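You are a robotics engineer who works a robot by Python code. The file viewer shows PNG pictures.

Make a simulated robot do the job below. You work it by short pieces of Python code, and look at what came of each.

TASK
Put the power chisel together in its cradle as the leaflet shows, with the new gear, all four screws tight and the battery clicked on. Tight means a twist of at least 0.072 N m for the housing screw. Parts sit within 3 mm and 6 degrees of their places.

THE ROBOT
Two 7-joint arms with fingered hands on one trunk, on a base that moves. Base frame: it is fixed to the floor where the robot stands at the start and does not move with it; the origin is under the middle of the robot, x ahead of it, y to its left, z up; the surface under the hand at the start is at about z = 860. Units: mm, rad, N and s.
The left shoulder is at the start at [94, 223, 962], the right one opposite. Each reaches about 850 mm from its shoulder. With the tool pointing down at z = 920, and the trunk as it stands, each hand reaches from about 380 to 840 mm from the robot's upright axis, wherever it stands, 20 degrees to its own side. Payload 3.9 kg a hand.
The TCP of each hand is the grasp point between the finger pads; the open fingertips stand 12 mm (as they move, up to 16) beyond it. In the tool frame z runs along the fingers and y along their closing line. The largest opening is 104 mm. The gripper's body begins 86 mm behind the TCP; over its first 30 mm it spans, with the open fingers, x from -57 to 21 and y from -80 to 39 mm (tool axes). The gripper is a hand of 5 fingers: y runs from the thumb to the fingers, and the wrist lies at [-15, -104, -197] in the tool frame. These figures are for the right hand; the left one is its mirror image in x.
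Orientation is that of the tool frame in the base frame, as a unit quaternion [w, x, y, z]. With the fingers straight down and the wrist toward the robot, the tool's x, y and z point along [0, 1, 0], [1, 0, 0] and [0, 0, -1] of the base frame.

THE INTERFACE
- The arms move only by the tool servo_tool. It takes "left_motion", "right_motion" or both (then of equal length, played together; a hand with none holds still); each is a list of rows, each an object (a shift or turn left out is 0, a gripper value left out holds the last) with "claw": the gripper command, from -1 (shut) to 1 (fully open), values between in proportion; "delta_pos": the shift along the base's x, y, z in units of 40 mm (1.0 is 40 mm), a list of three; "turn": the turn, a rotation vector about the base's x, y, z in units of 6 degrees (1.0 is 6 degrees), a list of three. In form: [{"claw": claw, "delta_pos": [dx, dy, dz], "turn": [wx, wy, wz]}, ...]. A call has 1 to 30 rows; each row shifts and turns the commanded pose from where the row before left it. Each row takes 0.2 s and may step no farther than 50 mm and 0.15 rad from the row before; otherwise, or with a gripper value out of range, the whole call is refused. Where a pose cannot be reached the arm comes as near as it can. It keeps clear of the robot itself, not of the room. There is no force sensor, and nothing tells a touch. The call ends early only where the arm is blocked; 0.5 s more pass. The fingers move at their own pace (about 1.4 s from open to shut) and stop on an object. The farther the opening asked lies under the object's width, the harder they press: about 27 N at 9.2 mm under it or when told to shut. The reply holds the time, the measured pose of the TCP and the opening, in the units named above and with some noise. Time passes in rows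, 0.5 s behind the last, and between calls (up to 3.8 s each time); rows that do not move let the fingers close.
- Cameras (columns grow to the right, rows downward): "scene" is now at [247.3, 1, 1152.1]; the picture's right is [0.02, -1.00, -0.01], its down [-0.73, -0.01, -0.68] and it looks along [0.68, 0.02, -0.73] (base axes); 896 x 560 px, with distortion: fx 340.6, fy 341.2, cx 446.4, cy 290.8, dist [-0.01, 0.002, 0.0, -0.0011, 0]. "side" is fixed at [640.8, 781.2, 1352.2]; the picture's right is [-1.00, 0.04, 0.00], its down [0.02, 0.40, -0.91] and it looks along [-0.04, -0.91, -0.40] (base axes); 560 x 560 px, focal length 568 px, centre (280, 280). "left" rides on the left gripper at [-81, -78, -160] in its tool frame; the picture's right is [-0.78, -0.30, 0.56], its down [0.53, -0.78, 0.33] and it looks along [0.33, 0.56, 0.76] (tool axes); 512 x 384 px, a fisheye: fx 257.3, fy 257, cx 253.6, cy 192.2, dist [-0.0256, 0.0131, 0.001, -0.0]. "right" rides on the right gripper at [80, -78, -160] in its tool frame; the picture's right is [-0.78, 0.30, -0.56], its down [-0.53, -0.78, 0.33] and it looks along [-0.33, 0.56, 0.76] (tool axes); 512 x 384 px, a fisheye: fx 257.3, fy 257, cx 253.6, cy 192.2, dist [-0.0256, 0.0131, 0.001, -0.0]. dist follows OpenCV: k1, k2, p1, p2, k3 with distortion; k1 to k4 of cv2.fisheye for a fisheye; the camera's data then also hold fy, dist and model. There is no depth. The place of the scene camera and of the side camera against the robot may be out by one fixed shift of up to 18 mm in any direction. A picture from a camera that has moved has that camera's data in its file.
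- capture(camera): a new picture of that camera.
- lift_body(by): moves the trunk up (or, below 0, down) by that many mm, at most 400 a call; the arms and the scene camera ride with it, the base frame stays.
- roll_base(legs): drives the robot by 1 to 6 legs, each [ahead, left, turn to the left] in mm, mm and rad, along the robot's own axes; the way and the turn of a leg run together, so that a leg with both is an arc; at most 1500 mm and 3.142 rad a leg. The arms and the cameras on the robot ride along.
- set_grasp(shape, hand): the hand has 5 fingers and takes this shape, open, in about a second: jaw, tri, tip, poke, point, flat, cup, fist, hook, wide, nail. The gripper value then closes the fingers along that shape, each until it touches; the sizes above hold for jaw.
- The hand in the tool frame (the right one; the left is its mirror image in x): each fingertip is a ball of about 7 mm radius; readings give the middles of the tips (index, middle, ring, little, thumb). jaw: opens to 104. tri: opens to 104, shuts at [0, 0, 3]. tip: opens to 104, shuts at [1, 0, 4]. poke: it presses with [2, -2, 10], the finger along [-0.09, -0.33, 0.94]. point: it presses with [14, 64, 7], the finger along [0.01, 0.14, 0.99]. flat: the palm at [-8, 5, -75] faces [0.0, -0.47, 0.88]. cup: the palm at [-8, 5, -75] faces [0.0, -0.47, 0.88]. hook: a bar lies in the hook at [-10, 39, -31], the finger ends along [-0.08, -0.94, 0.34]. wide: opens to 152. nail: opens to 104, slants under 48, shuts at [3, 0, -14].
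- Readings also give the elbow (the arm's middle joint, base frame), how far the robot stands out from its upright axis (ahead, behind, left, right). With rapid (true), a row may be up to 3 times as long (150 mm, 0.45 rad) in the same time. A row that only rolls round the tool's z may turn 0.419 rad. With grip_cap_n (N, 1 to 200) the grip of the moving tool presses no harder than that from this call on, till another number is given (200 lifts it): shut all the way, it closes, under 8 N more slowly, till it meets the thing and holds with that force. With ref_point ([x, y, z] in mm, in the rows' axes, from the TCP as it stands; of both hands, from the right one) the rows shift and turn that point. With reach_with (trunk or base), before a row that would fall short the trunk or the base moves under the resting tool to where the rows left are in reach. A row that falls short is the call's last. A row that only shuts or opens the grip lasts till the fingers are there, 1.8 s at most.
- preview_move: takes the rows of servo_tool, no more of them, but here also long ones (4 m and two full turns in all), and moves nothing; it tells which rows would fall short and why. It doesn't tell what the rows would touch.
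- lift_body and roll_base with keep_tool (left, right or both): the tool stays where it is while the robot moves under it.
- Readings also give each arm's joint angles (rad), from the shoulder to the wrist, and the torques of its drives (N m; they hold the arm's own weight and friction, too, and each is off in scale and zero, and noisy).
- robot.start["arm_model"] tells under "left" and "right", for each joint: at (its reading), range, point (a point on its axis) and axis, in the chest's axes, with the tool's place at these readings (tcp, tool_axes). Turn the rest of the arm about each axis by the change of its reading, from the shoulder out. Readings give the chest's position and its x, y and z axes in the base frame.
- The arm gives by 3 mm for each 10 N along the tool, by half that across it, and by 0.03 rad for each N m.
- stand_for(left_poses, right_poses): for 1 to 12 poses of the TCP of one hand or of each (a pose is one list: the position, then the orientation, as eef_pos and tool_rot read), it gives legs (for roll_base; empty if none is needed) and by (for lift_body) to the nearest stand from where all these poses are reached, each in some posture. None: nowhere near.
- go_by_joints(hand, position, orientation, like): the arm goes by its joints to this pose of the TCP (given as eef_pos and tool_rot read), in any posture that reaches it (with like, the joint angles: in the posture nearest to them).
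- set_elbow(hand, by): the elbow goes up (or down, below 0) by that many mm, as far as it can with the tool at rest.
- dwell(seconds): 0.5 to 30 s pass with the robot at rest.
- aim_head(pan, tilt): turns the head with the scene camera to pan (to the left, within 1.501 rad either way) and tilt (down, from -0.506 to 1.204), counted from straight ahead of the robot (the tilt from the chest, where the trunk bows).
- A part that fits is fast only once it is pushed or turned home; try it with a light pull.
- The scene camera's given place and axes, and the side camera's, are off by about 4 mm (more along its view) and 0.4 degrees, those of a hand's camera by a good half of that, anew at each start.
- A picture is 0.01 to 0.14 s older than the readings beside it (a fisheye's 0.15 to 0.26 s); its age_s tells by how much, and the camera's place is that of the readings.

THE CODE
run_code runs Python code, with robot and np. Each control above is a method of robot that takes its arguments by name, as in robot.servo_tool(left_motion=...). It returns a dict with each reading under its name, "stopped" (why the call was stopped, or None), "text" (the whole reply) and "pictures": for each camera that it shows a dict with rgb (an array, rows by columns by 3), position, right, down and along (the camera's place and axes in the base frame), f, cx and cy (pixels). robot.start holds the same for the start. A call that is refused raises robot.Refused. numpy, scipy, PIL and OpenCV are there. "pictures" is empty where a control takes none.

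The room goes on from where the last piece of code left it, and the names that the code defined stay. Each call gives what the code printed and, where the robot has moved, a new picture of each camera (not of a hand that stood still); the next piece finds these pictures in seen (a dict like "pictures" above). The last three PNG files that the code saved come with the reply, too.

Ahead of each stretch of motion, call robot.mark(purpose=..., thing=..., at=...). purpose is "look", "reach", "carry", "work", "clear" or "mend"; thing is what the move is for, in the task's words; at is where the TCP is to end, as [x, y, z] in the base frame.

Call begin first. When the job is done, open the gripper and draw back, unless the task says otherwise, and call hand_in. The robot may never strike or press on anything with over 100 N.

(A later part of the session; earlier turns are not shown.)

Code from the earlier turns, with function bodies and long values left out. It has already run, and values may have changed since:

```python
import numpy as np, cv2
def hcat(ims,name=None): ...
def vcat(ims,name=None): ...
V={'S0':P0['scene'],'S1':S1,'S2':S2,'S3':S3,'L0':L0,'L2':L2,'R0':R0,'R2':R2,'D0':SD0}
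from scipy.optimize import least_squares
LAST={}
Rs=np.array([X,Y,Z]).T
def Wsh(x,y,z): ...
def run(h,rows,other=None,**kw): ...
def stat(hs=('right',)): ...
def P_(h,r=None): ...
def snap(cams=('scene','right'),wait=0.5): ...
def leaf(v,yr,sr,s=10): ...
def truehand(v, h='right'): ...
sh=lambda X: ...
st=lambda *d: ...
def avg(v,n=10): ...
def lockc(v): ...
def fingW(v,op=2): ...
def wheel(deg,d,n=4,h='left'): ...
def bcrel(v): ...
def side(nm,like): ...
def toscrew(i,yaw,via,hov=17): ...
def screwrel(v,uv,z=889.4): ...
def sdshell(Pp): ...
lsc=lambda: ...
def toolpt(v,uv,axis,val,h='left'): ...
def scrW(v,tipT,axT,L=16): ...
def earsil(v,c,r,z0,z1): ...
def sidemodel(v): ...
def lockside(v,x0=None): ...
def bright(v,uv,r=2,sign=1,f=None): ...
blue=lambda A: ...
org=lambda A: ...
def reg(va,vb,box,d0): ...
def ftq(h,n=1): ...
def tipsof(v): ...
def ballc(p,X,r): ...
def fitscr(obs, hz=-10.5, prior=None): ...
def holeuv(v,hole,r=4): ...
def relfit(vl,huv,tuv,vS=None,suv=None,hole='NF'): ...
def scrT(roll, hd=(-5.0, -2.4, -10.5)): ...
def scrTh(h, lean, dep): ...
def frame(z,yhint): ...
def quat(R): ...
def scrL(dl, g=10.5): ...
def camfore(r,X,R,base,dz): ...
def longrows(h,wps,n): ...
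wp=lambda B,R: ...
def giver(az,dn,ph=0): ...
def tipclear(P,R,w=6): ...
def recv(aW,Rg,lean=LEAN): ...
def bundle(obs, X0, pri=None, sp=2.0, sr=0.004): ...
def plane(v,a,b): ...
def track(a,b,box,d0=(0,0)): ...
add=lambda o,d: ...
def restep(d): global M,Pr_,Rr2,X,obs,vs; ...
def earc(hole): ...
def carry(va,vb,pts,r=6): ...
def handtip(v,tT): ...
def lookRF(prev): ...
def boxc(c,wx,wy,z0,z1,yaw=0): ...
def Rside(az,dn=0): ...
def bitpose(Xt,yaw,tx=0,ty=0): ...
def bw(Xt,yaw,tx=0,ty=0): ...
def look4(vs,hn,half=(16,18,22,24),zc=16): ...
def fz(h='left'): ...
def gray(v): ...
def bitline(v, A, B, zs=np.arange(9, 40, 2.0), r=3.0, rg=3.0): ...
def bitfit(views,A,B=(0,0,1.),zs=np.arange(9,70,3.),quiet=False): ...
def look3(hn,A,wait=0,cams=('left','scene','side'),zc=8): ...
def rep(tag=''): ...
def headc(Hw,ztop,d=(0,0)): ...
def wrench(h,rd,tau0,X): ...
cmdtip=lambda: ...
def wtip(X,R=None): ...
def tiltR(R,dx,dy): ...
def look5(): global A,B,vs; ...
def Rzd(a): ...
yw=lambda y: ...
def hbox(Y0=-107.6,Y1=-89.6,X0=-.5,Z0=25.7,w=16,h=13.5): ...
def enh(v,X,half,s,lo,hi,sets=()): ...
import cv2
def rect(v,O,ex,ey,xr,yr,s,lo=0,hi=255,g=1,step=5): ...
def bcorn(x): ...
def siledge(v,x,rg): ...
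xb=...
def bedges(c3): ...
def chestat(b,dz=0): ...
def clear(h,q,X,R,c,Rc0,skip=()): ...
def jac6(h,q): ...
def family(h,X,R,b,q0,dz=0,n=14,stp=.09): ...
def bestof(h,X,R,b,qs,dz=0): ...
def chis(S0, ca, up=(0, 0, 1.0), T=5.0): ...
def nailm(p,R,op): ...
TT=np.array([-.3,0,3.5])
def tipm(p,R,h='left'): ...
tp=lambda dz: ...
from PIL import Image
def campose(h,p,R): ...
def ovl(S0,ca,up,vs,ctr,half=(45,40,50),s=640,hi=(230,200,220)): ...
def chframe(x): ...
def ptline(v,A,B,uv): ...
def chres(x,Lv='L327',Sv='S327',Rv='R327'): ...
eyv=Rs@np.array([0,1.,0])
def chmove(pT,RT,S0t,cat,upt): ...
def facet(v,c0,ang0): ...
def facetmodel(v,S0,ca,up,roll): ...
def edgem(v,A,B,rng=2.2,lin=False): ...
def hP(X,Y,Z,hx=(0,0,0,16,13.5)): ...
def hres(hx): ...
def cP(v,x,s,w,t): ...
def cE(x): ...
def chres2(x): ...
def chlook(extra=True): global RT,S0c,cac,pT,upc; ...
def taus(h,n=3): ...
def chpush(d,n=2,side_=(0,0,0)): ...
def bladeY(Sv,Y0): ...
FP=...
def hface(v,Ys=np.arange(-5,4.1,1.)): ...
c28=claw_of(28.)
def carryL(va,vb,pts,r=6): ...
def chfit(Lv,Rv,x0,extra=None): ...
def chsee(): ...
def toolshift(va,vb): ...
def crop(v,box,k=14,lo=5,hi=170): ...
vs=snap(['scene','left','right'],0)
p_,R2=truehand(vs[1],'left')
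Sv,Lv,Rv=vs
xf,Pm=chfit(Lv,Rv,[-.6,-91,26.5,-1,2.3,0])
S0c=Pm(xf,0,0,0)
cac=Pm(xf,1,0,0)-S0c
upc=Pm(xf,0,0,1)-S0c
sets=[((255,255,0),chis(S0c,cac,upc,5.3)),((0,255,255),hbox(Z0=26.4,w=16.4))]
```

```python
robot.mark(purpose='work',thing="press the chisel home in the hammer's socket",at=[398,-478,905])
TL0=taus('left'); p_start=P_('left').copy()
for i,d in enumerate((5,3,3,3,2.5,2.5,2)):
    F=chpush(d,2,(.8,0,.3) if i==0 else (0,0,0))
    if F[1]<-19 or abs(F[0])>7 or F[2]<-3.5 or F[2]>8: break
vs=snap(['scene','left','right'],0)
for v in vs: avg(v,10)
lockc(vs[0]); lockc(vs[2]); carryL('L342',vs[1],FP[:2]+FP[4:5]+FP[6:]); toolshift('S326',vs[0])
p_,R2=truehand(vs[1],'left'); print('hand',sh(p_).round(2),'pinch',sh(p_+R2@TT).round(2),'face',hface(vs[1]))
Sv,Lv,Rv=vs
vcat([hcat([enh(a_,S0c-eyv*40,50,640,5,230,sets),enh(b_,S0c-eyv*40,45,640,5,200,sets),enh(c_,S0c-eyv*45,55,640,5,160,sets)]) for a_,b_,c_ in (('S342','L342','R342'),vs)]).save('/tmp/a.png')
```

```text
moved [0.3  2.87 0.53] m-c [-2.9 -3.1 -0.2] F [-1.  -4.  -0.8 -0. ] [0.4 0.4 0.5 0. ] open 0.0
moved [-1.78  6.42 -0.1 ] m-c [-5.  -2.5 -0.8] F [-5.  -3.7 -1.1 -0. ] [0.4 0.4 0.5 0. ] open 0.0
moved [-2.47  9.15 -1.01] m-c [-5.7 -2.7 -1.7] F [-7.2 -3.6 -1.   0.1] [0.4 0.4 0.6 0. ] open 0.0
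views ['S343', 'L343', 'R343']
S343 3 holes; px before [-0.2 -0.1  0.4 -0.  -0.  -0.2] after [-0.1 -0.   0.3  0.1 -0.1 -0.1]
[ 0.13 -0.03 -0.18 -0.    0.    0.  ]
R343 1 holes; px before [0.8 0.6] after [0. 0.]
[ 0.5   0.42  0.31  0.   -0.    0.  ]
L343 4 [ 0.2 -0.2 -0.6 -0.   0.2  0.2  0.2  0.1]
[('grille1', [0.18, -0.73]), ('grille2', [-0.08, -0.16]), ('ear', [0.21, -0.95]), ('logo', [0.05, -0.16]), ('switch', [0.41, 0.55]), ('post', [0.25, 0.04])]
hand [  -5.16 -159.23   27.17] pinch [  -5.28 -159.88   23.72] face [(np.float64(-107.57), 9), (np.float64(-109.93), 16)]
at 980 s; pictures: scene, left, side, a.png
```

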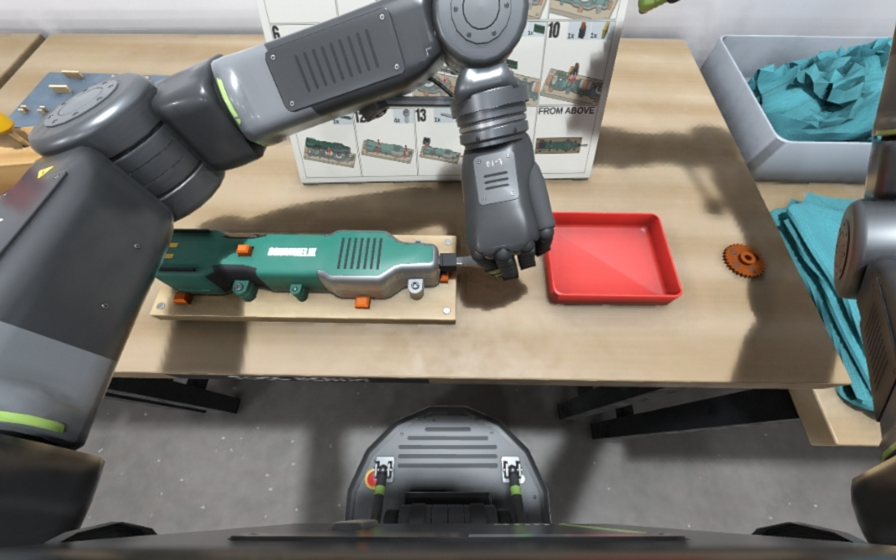

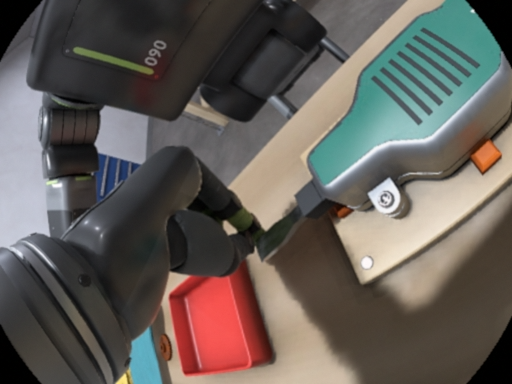

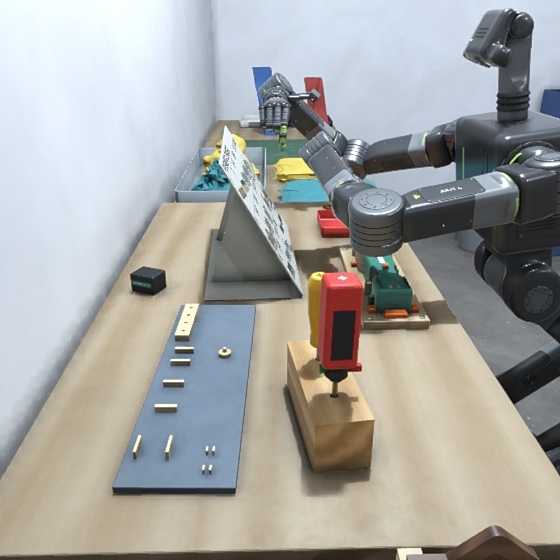

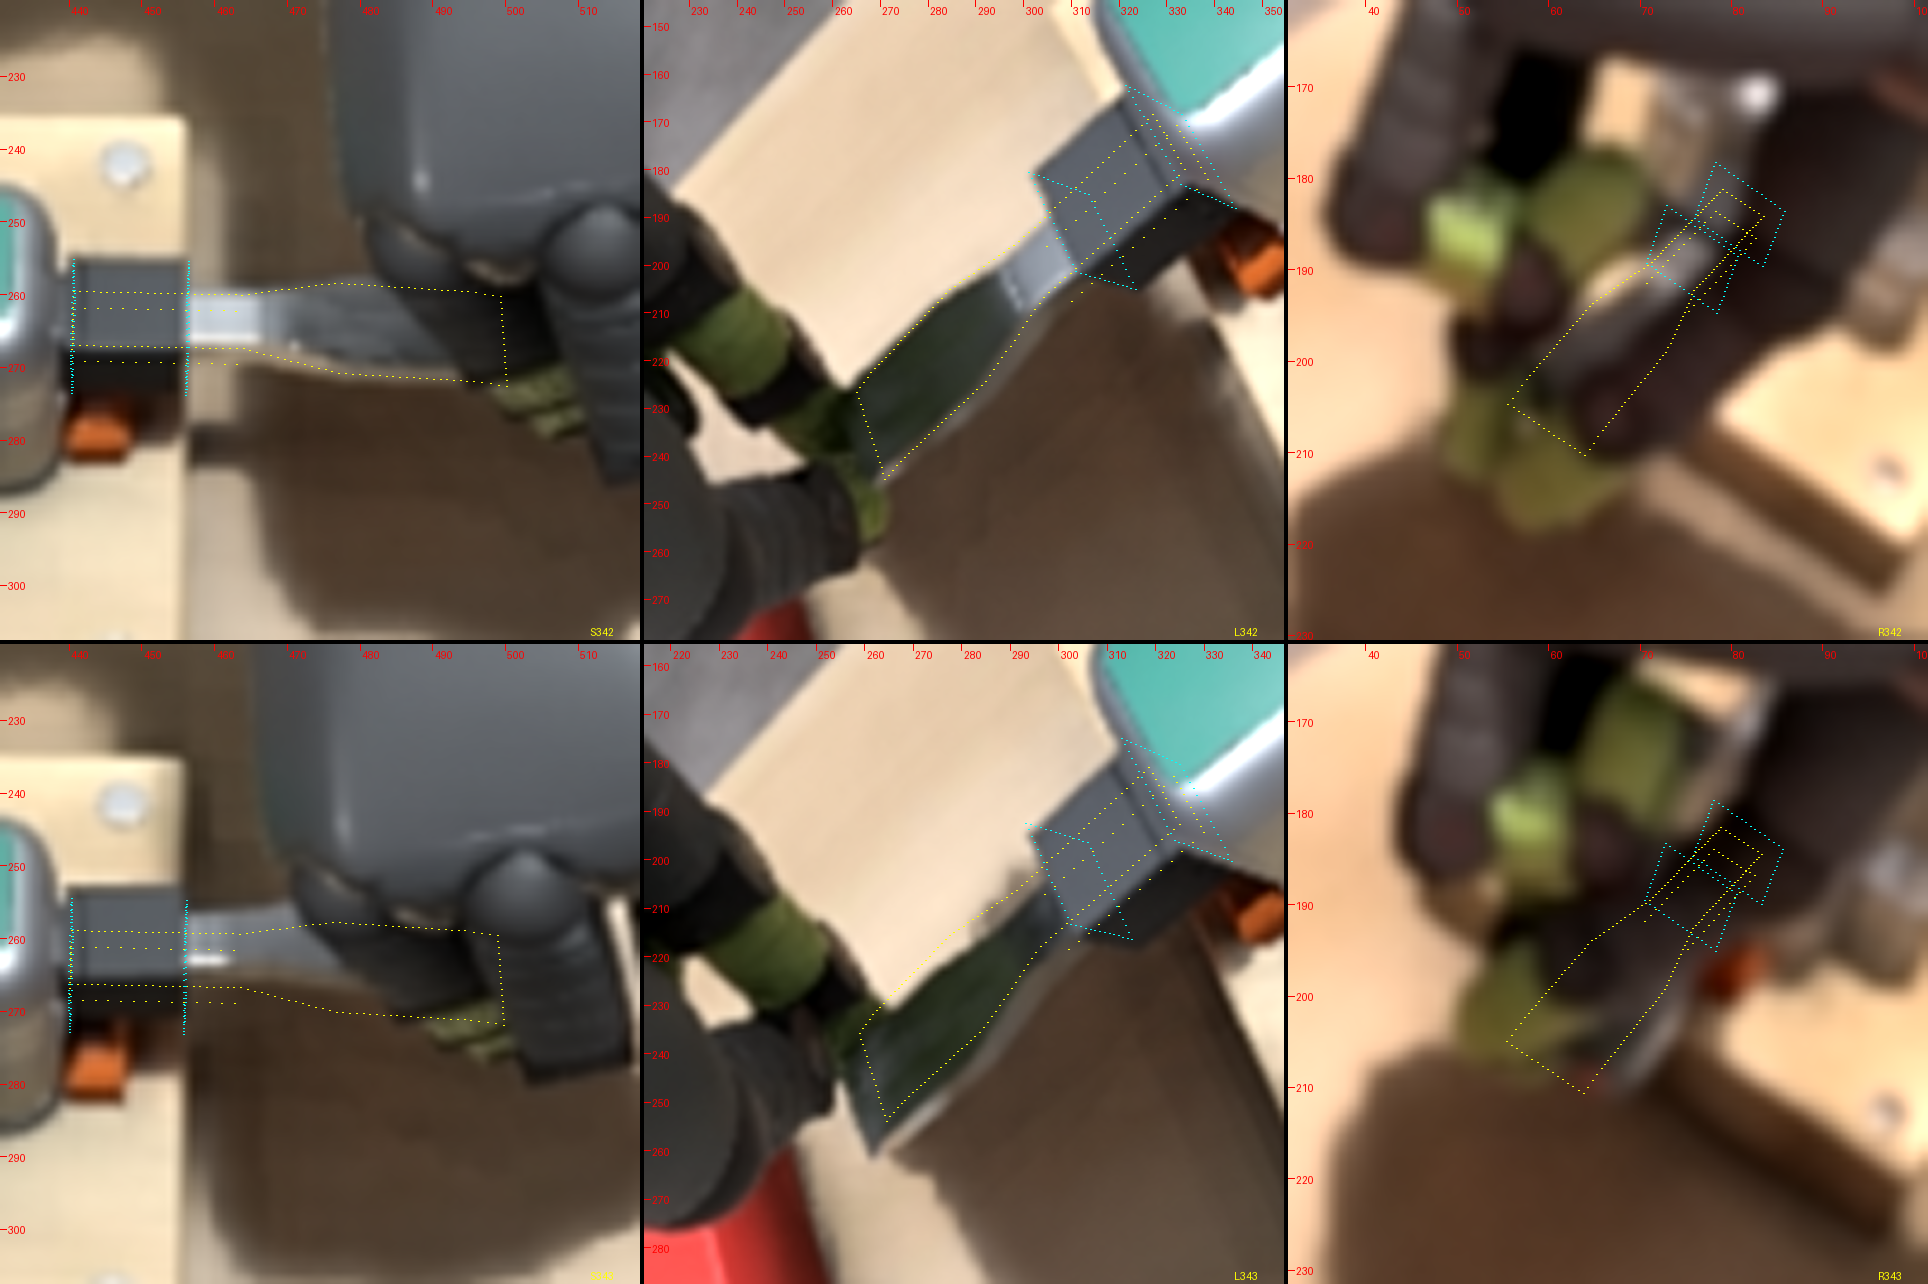

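```python
robot.mark(purpose='mend',thing="chisel: back off its corner, then straighten it and press it home",at=[396,-492,905])
F=chpush(-15,3,(-2,0,0))
vs=snap(['scene','left','right'],0)
for v in vs: avg(v,10)
lockc(vs[0]); lockc(vs[2]); carryL('L342',vs[1],FP[:2]+FP[4:5]+FP[6:]); toolshift('S326',vs[0])
p_,R2=truehand(vs[1],'left'); print('hand',sh(p_).round(2),'pinch',sh(p_+R2@TT).round(2),'face',hface(vs[1]))
Sv,Lv,Rv=vs
vcat([hcat([enh(a_,S0c-eyv*45,55,640,5,230,sets),enh(b_,S0c-eyv*45,50,640,5,200,sets),enh(c_,S0c-eyv*45,55,640,5,160,sets)]) for a_,b_,c_ in (vs,)]).save('/tmp/a.png')
for v in ('L342','L343',Lv): print(v,np.array(V[v]['rd']['left_fingertips'])[[0,4]])
```

```text
moved [-0.04 -3.09  1.86] m-c [-1.2 -0.   1.2] F [0.7 1.2 0.7 0. ] [0.4 0.4 0.5 0. ] open 0.0
views ['S344', 'L344', 'R344']
S344 3 holes; px before [-0.  -0.2  0.4  0.1  0.2 -0.2] after [-0.1 -0.   0.2  0.2  0.  -0.1]
[ 0.15 -0.02 -0.18 -0.   -0.   -0.  ]
R344 1 holes; px before [0.3 0.9] after [0. 0.]
[ 0.22  0.61  0.1   0.   -0.    0.  ]
L344 4 [ 0.1 -0.2 -0.4 -0.   0.2  0.2  0.1  0.1]
[('grille1', [0.11, -0.7]), ('grille2', [-0.1, -0.3]), ('ear', [0.27, -0.89]), ('logo', [-0.03, -0.15]), ('switch', [0.36, 0.9]), ('post', [0.15, 0.02])]
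hand [  -2.74 -172.3    28.09] pinch [  -2.86 -172.95   24.64] face [(np.float64(-107.71), 54), (np.float64(-108.94), 25)]
L342 [[-1.   4.3  4.1]
 [-0.1 -7.8  3. ]]
L343 [[-1.5  1.7  3.5]
 [ 6.7  3.6 -1.5]]
L344 [[-3.9 -5.8  0.1]
 [ 6.8  3.1 -1.3]]
at 981 s; pictures: scene, left, side, a.png
```

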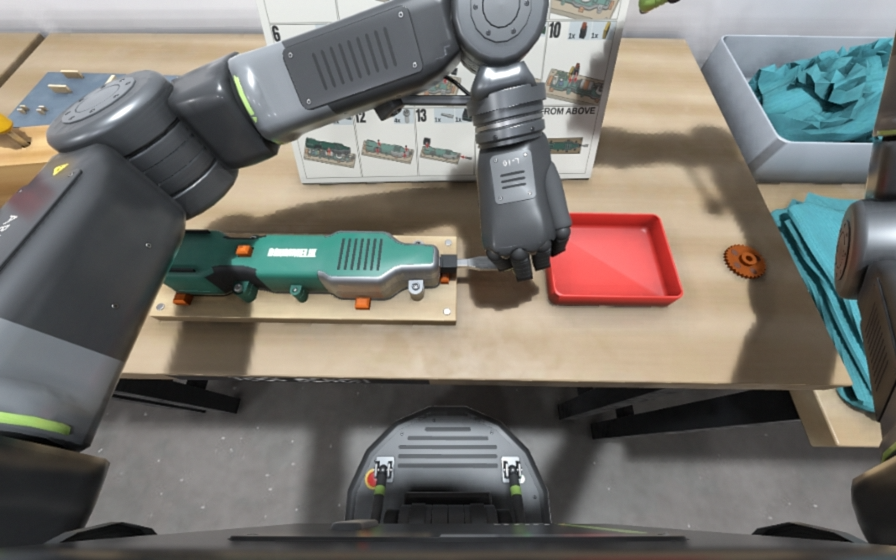

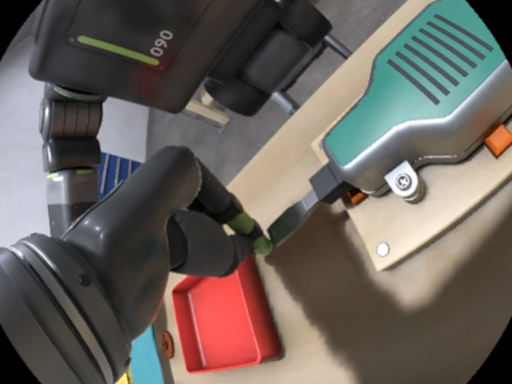

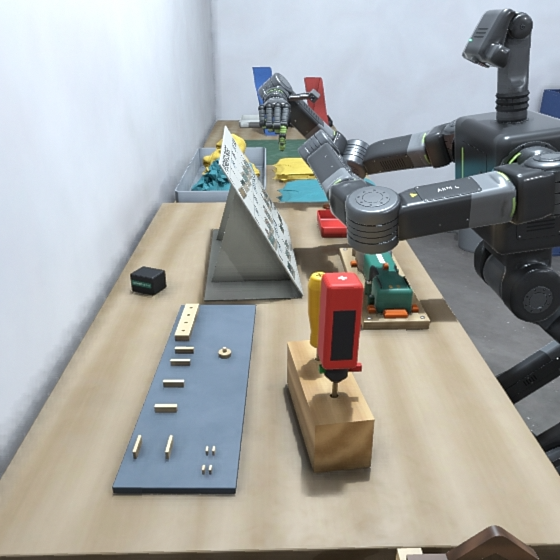

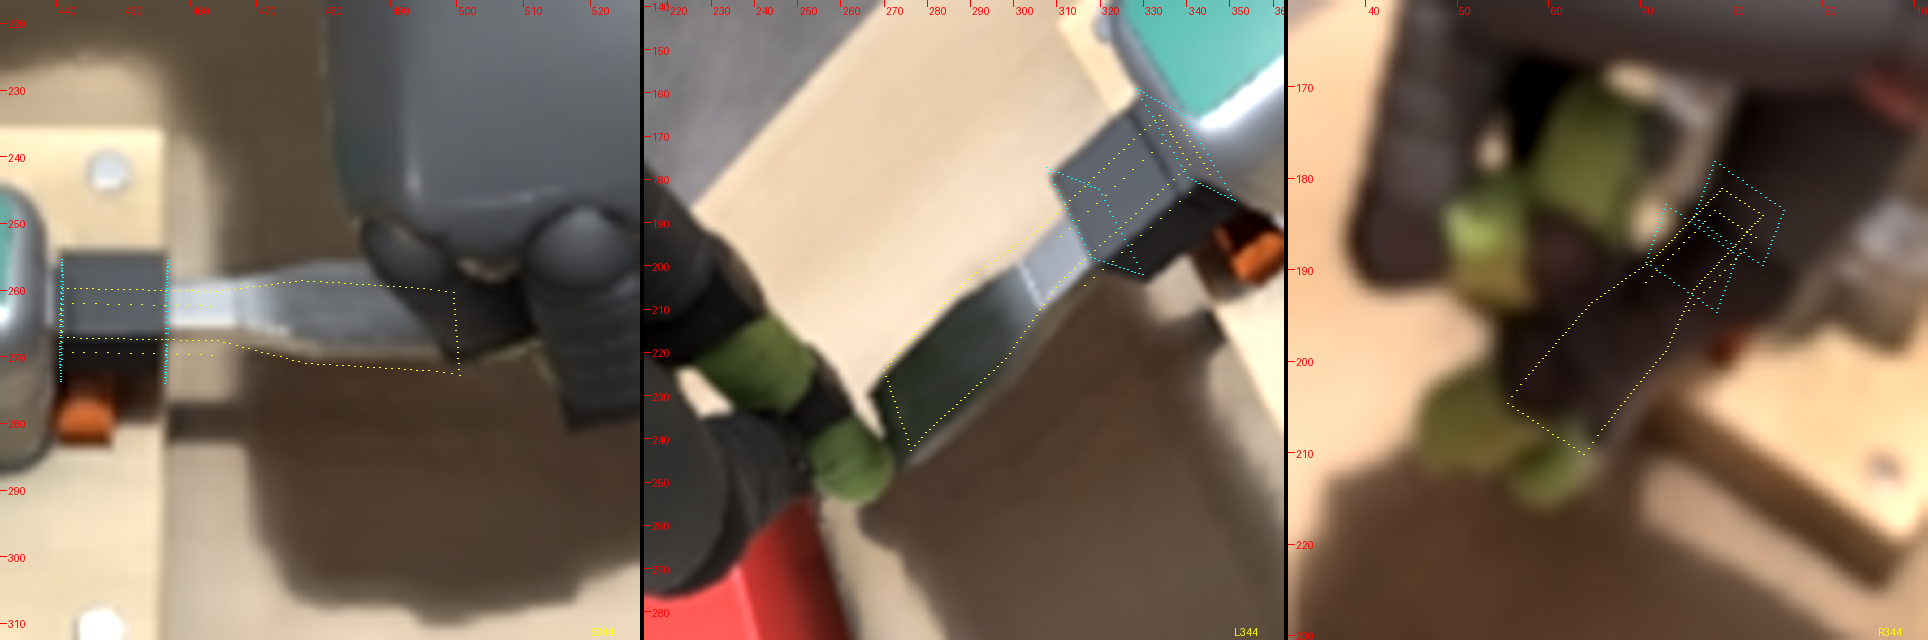

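```python
def chfit2(Lv,Sv,x0,dx=0):
    W,T,Wb,Lc,zt=9.,5.3,16.5,68.2,-.8
    def Pm(x,s,w,t):
        S0,ca,sd,up=chframe(np.r_[x[:3],x[3:6]]); return Wsh(*(S0+ca*s+sd*w+up*t))
    E=[(Lv,(47,-Wb/2,1.2),(62,-Wb/2,.2)),(Lv,(31,-5.4,2.4),(39,-7.4,1.6)),(Lv,(Lc,-6,zt),(Lc,-1,zt)),(Lv,(19,-W/2,T/2),(24,-W/2,T/2)),(Lv,(19,W/2,T/2),(25,W/2,T/2)),(Lv,(26.5,-3,T/2),(26.5,3,T/2)),
       (Sv,(18,W/2,T/2),(24,W/2,T/2)),(Sv,(18,-W/2,T/2),(24,-W/2,T/2)),(Sv,(44,Wb/2,1.2),(52,Wb/2,.8)),(Sv,(45,-Wb/2,-2),(60,-Wb/2,-1.5)),(Sv,(26.5,-3,T/2),(26.5,3,T/2))]
    x=np.array(x0,float)
    for it in range(3):
        ob=[edgem(v,Pm(x,*a),Pm(x,*b),2. if it==0 else 1.1) for v,a,b in E]
        def f_(x):
            r=[ptline(v,Pm(x,*a),Pm(x,*b),o[0])/.4 for (v,a,b),o in zip(E,ob)]
            m=sh(Pm(x,15,0,0)); return np.r_[r,(m[0]+.5-dx)/1.,(m[2]-26.2)/.6,x[5]/2]
        s=least_squares(f_,x,loss='soft_l1'); x=s.x
    print([o[1:] for o in ob]); print(x.round(2),s.fun.round(1)); print('tip',sh(Pm(x,68.2,0,-.8)).round(2))
    S0c=Pm(x,0,0,0); return x,S0c,Pm(x,1,0,0)-S0c,Pm(x,0,0,1)-S0c
lockc('L344'); lockc('L342')
for Lv,Sv,x0 in (('L342','S342',[-.5,-91,26.6,1,2.4,0]),('L344','S344',[0.5,-91.5,26.6,2.8,2,0])):
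    xf,S0c,cac,upc=chfit2(Lv,Sv,x0,dx=x0[0]+.5)
p_,R2=truehand('L344','left'); print('index',sh(p_+R2@np.array(LAST['left_fingertips'][0])).round(1))
sets=[((255,255,0),chis(S0c,cac,upc,5.3)),((0,255,255),hbox(Z0=26.4,w=16.4))]
hcat([enh('S344',S0c-eyv*40,45,900,5,230,sets),enh('L344',S0c-eyv*40,42,900,5,200,sets)]).save('/tmp/a.png')
```

```text
L344 1 holes; px before [-2.1  0.9] after [-0.  0.]
[-1.    0.52  0.44  0.    0.   -0.  ]
L342 1 holes; px before [-0.7  0.2] after [-0.  0.]
[-0.35  0.14  0.15  0.    0.   -0.  ]
[(-0.1, 108), (-0.2, 102), (0.3, 11), (0.2, 48), (-0.1, 79), (1.1, 16), (-0.2, 76), (-0.1, 110), (1.1, 10), (0.0, 39), (0.2, 52)]
[ -0.04 -92.73  26.66   1.05   2.39   1.22] [-0.1 -0.2  0.2  0.2 -0.4  0.3 -0.2  0.1  2.4 -0.4 -1.   0.7 -0.3  0.6]
tip [   1.13 -160.83   22.99]
[(0.1, 114), (0.0, 78), (-0.1, 109), (0.3, 34), (-0.5, 85), (0.8, 30), (0.3, 48), (-0.2, 111), (-0.8, 42), (0.2, 43), (-0.3, 40)]
[  0.36 -93.02  27.     3.17   1.94   0.8 ] [ 0.2  0.1 -0.4  0.6 -1.3  1.2  0.9 -0.3 -2.1  0.4 -1.2  0.7  0.5  0.4]
tip [   4.08 -161.05   23.84]
index [   2.9 -168.1   27.6]
at 981 s; pictures: a.png
```

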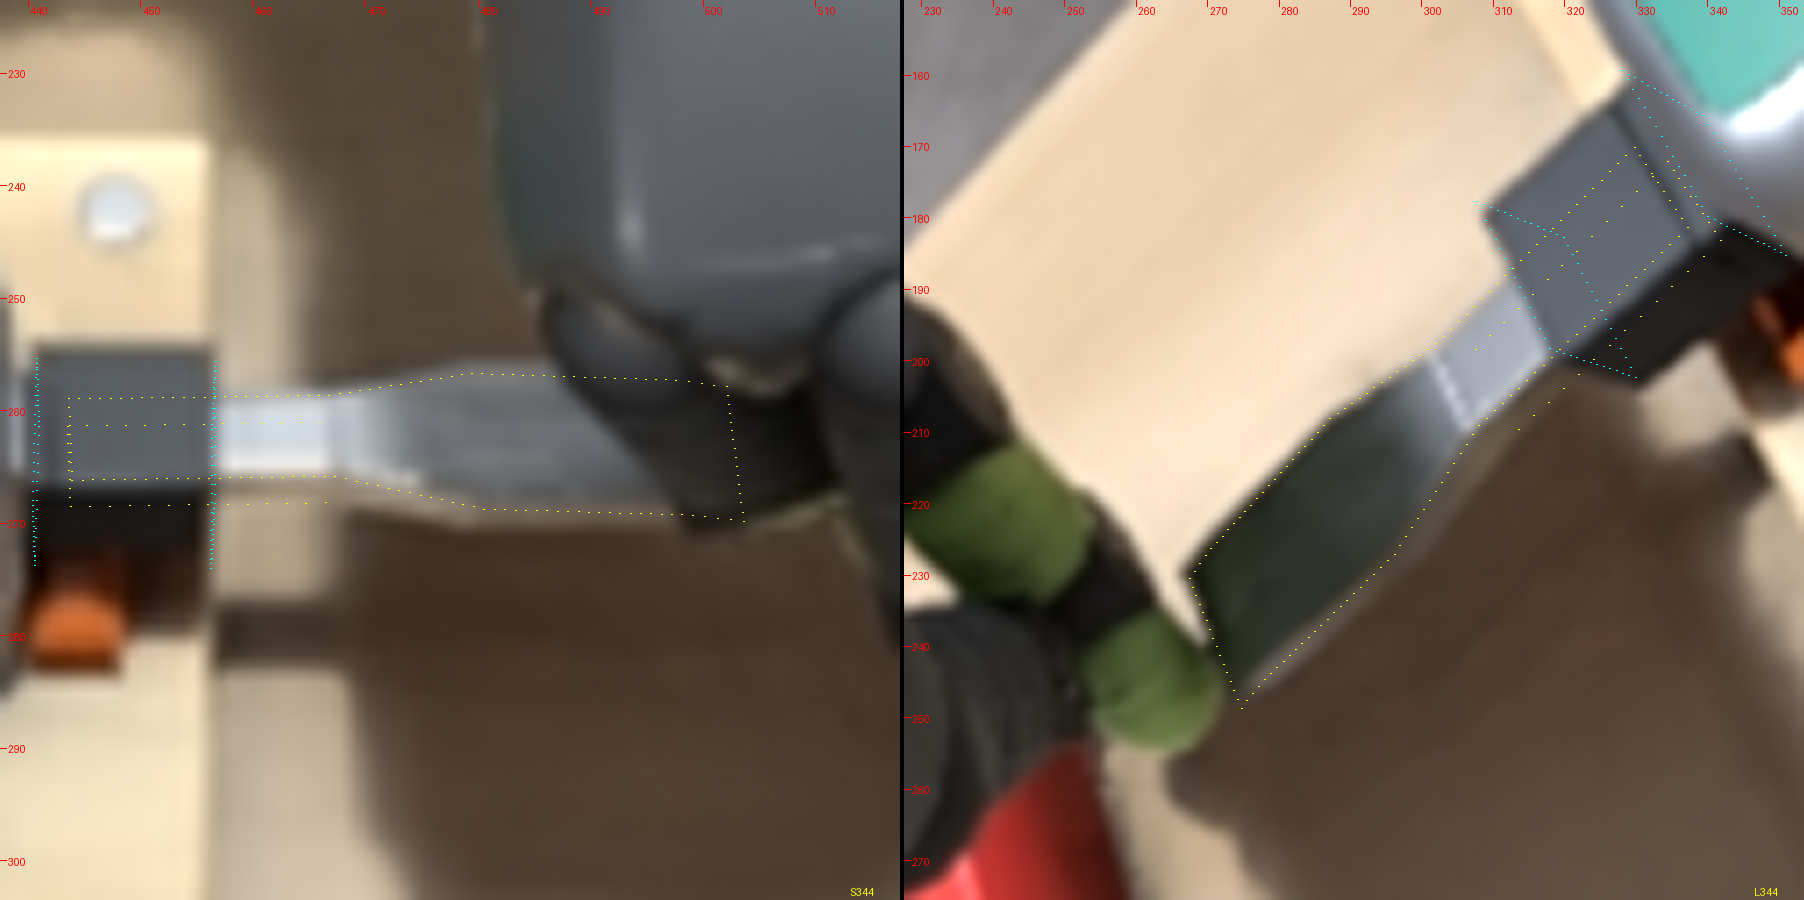

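```python
robot.mark(purpose='work',thing="press the chisel home in the hammer's socket",at=[394,-480,903])
run('left',[st(*(Rs@np.array([0.,-.8,-3.2]))),st(*(Rs@np.array([0.,2.,0])))]); TL0=taus('left'); p_start=P_('left').copy()
for i,(d,dx) in enumerate(((3,-1),(3,-1.5),(3,-1),(3,0),(2.5,0),(2.5,0),(2,0))):
    F=chpush(d,2,(dx,0,0)); print('   tips',np.array(LAST['left_fingertips'])[[0,4]].tolist())
    if F[1]<-18 or abs(F[0])>4 or F[2]<-3.5 or F[2]>8: break
def chsee2(x0):
    global xf,S0c,cac,upc
    vs=snap(['scene','left','right'],0)
    for v in vs: avg(v,10); lockc(v)
    toolshift('S326',vs[0]); Sv,Lv,Rv=vs
    xf,S0c,cac,upc=chfit2(Lv,Sv,x0)
    p_,R2=truehand(Lv,'left'); print('index',sh(p_+R2@np.array(LAST['left_fingertips'][0])).round(1),'face',hface(Lv))
    sets=[((255,255,0),chis(S0c,cac,upc,5.3)),((0,255,255),hbox(Z0=26.4,w=16.4))]
    hcat([enh(Sv,S0c-eyv*40,45,900,5,230,sets),enh(Lv,S0c-eyv*40,42,900,5,200,sets)]).save('/tmp/a.png'); return vs
vs=chsee2([0,-91.5,26.6,.5,2,0])
```

```text
moved [-1.7   3.34 -0.89] m-c [-2.  -0.6 -0.9] F [ 0.5 -2.   2.   0.1] [0.4 0.4 0.6 0. ] open 0.0
   tips [[-2.6, -4.7, 0.6], [7.4, 1.6, -0.1]]
moved [-3.08  3.16  0.25] m-c [-2.  -3.8  0.3] F [ 0.9 -7.   1.5 -0.1] [0.4 0.4 0.6 0. ] open 0.0
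   tips [[-4.0, -6.5, 0.2], [6.9, 4.4, -0.8]]
moved [-4.44  4.21  0.66] m-c [-2.3 -5.7  0.7] F [  0.  -10.6   1.5  -0.1] [0.4 0.4 0.6 0. ] open 0.0
   tips [[-4.0, -6.5, 0.2], [6.0, 3.9, -1.4]]
moved [-2.8   5.09  2.37] m-c [-0.7 -7.9  2.4] F [  0.5 -14.6   3.1  -0.2] [0.4 0.4 0.6 0. ] open 0.0
   tips [[-4.0, -6.5, 0.2], [6.2, 5.1, -0.6]]
moved [-3.2   5.74  2.54] m-c [-1.2 -9.7  2.5] F [  3.1 -15.6   5.7  -0.2] [0.4 0.4 0.5 0. ] open 0.0
   tips [[-2.9, -2.4, 2.1], [6.9, 1.2, 0.8]]
moved [-5.27  6.42  2.19] m-c [ -3.3 -11.5   2.2] F [  4.3 -20.7   7.5  -0.3] [0.4 0.4 0.6 0. ] open 0.0
   tips [[-2.9, -2.4, 2.1], [6.9, 1.2, 0.8]]
views ['S345', 'L345', 'R345']
S345 3 holes; px before [ 0.  -0.1  0.4 -0.   0.4 -0.2] after [-0.2  0.   0.2  0.1  0.1 -0.1]
[ 0.18 -0.02 -0.18 -0.   -0.   -0.  ]
L345 1 holes; px before [-1.5  1.6] after [-0.  0.]
[-0.75  0.86  0.14  0.    0.   -0.  ]
R345 no holes
None
[('grille1', [-0.04, -0.05]), ('grille2', [-0.24, 0.45]), ('ear', [0.01, 0.15]), ('logo', [-0.17, 0.42]), ('switch', [0.22, 0.92]), ('post', [0.18, -0.05])]
[(0.0, 118), (0.0, 33), (-1.1, 9), (0.2, 47), (-0.1, 37), (0.2, 15), (0.1, 109), (0.2, 147), (1.1, 7), (1.1, 29), (-0.8, 31)]
[ -2.14 -89.97  25.87   0.59  -0.07  -0.08] [-0.2 -0.4  0.5  0.3 -0.2  0.2  0.1  0.4  0.5  0.3 -2.4 -1.5 -0.5 -0. ]
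tip [  -1.44 -158.17   25.16]
index [  -5.3 -163.    23.8] face [(np.float64(-106.99), 35), (np.float64(-105.45), 12)]
at 1006 s; pictures: scene, left, side, a.png
```

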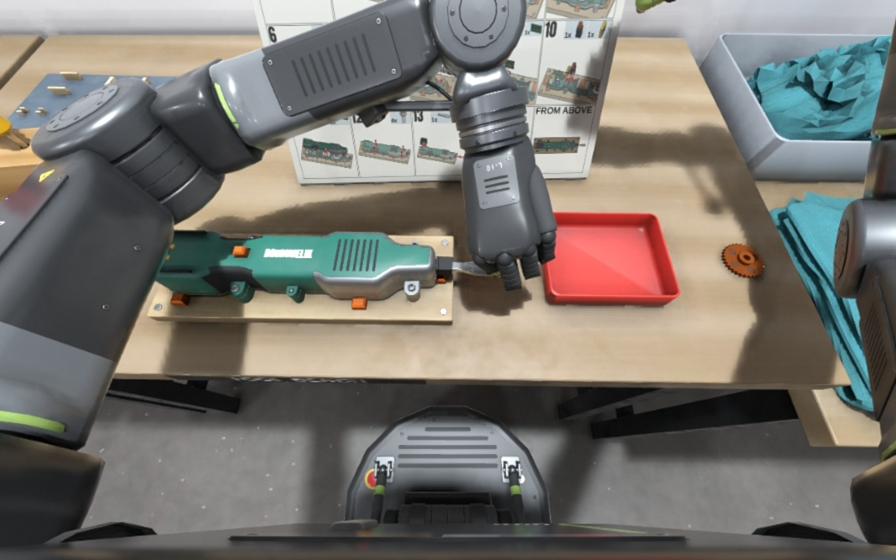

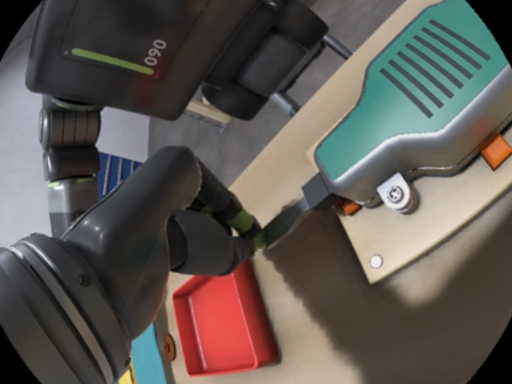

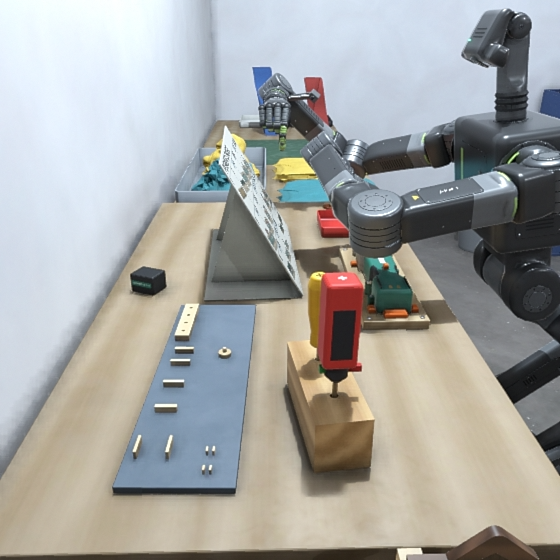

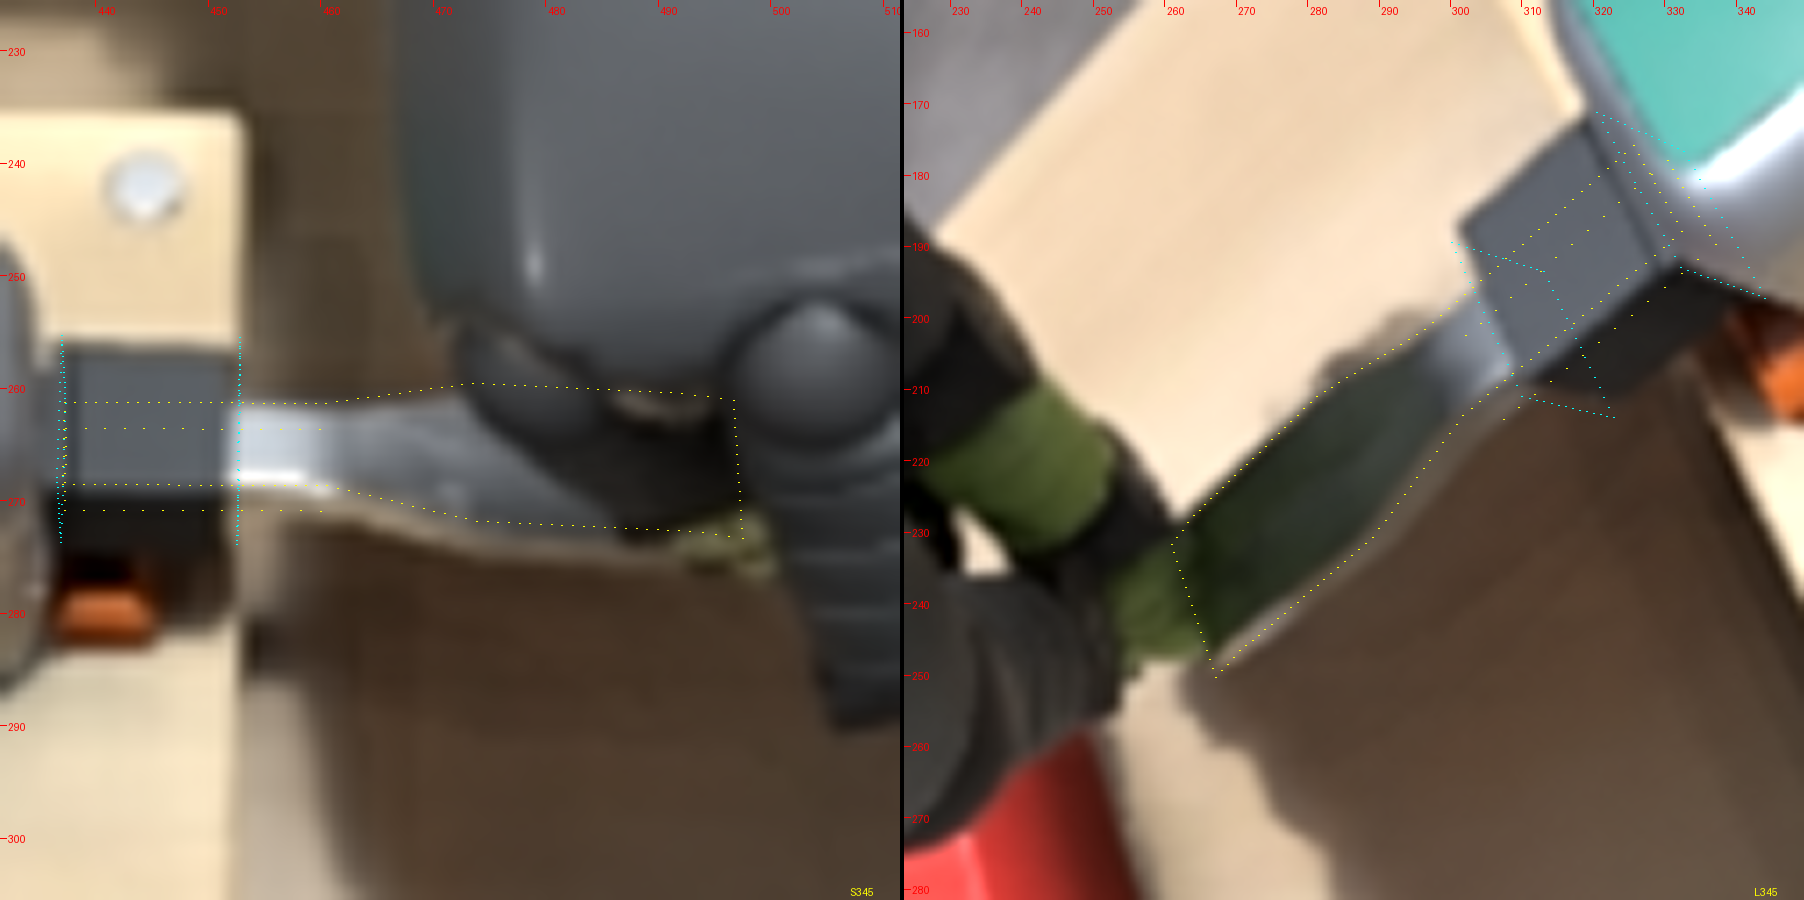

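```python
robot.mark(purpose='clear',thing='chisel',at=[398,-505,935])
rows=[st(*(Rs@np.array(d))) for d in ((1.,-4,1.),(1,-4,1),(.5,-5,.5),(0,-8,3),(0,-6,12),(0,-2,14))]
rows[4]['claw']=c28
run('left',rows); stat(['left'])
vs=snap(['scene','left','right'],0.5)
for v in vs: avg(v,10); lockc(v)
toolshift('S326',vs[0]); Sv,Lv,Rv=vs
xf,S0c,cac,upc=chfit2(Lv,Sv,[-1.5,-90.5,26.4,0,2,0]); print('face',hface(Lv),bladeY(Sv,-159))
sets=[((255,255,0),chis(S0c,cac,upc,5.3)),((0,255,255),hbox(Z0=26.4,w=16.4))]
hcat([enh(Sv,S0c-eyv*35,45,640,5,230,sets),enh(Lv,S0c-eyv*35,42,640,5,200,sets),enh(Rv,S0c-eyv*35,50,640,5,200,sets)]).save('/tmp/a.png')
```

```text
left t 1008.2 [ 394.69 -502.22  931.54] ypr [179.64  -2.35  15.53] open 28.0 q [ 1.57  0.12 -1.29  1.57  2.16 -1.66 -1.69] m-c [-1.88 -1.4  -2.09]
views ['S346', 'L346', 'R346']
S346 3 holes; px before [ 0.1 -0.1  0.4 -0.   0.2 -0.1] after [-0.1 -0.   0.2  0.  -0.  -0. ]
[ 0.13 -0.02 -0.1  -0.   -0.   -0.  ]
L346 2 holes; px before [-2.1 -0.2 -1.9 -0.2] after [-0.1 -0.   0.1  0. ]
[-1.29 -0.13  0.06  0.    0.    0.  ]
R346 1 holes; px before [ 0.5 -0.3] after [ 0. -0.]
[ 0.3  -0.22  0.23 -0.   -0.   -0.  ]
[('grille1', [-0.1, 0.16]), ('grille2', [-0.2, 0.44]), ('ear', [-0.08, 0.24]), ('logo', [-0.19, 0.51]), ('switch', [0.58, 1.53]), ('post', [0.26, 0.02])]
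[(0.1, 6), (0.0, 39), (0.0, 15), (0.4, 19), (-0.4, 79), (-0.1, 16), (0.1, 64), (0.2, 168), (-0.3, 75), (0.2, 61), (0.0, 30)]
[ -1.28 -91.9   26.43  -0.7    1.64  -0.02] [ 0.1 -0.1 -0.   1.  -1.  -0.1  0.2  0.5 -0.8  0.5  0.1 -1.  -0.3 -0. ]
tip [  -2.11 -160.04   23.68]
face [(np.float64(-107.36), 80), (np.float64(-106.88), 94)] (array([  -0.49, -159.34,   25.6 ]), (0.3, 56))
at 1009 s; pictures: scene, left, side, a.png
```

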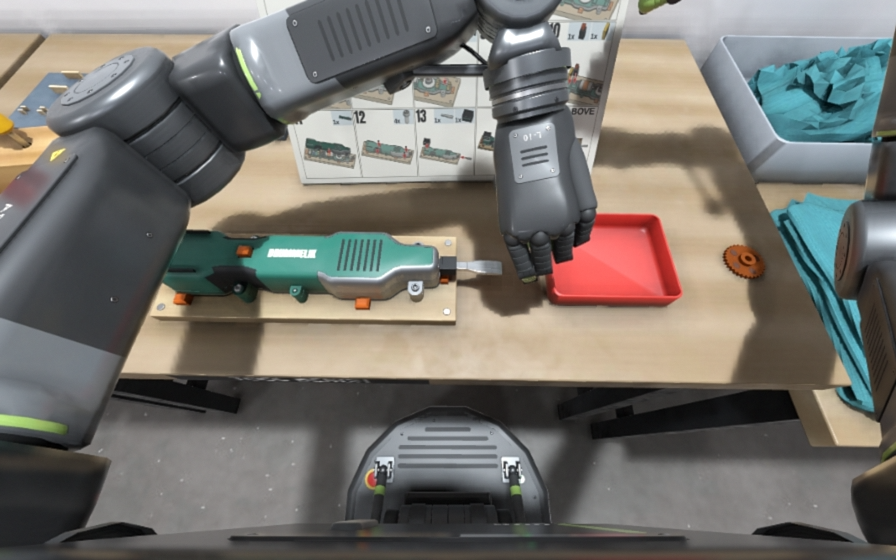

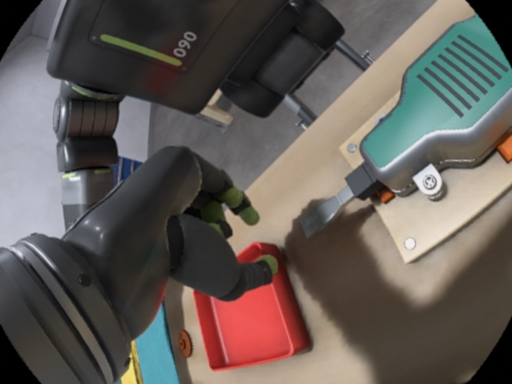

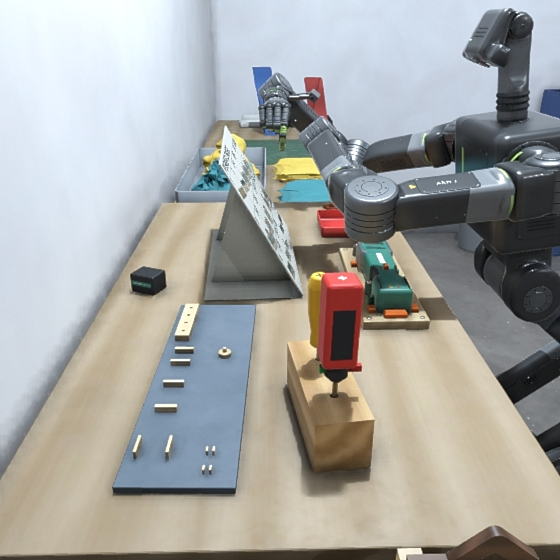

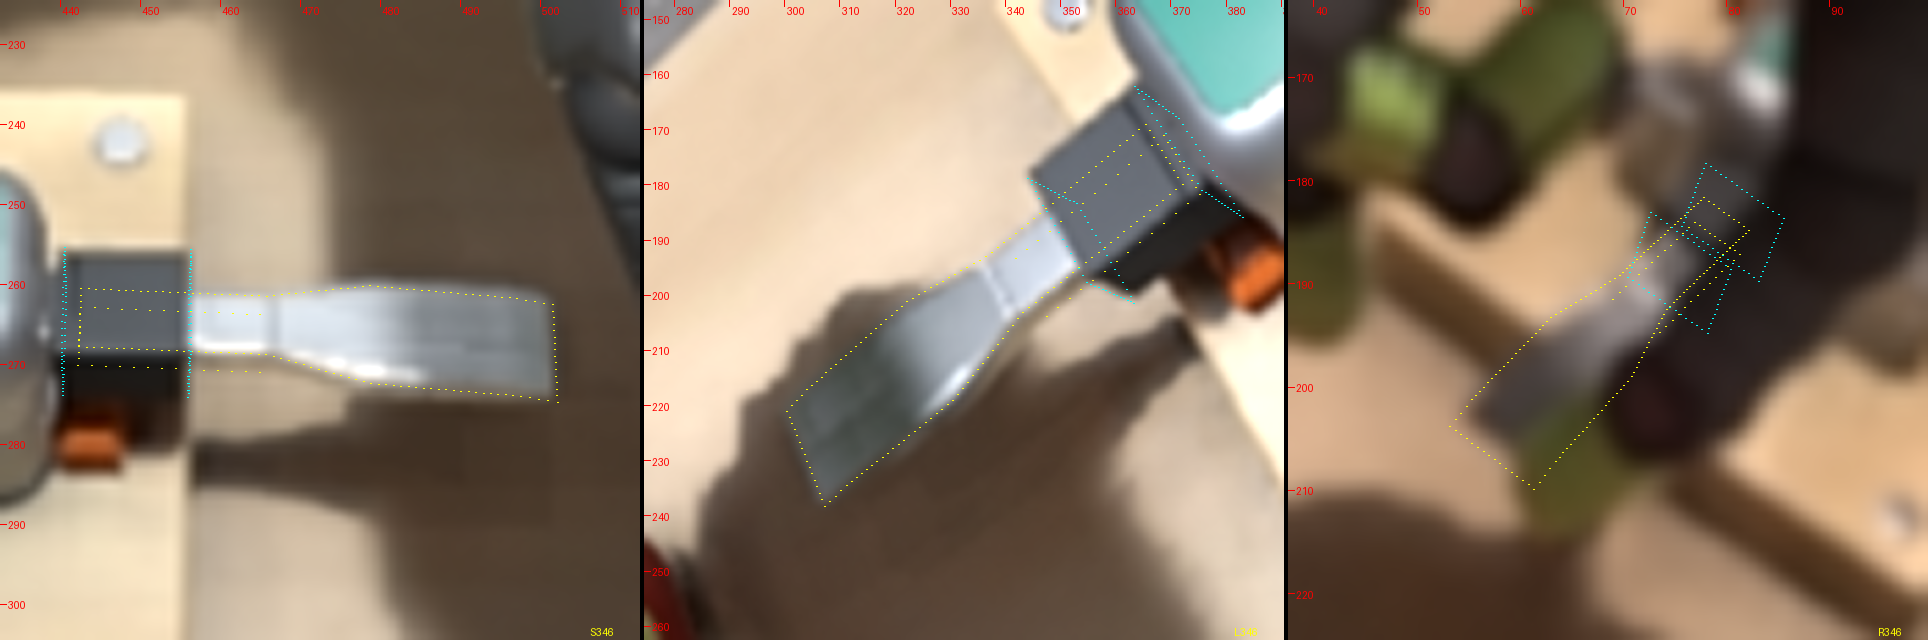

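```python
print(xb)
avg('R346',30)
a=leaf('S326',(-205,-625),(-55,-150),s=4); b=leaf('R346',(-205,-625),(-55,-150),s=4)
vcat([a,b]).save('/tmp/a.png')
enh('S326',Wsh(0,185,40),55,900,5,230).save('/tmp/b.png')
```

```text
[ 866.43 -260.72  -26.18   52.63   44.53   37.77]
at 1009 s; pictures: a.png, b.png
```

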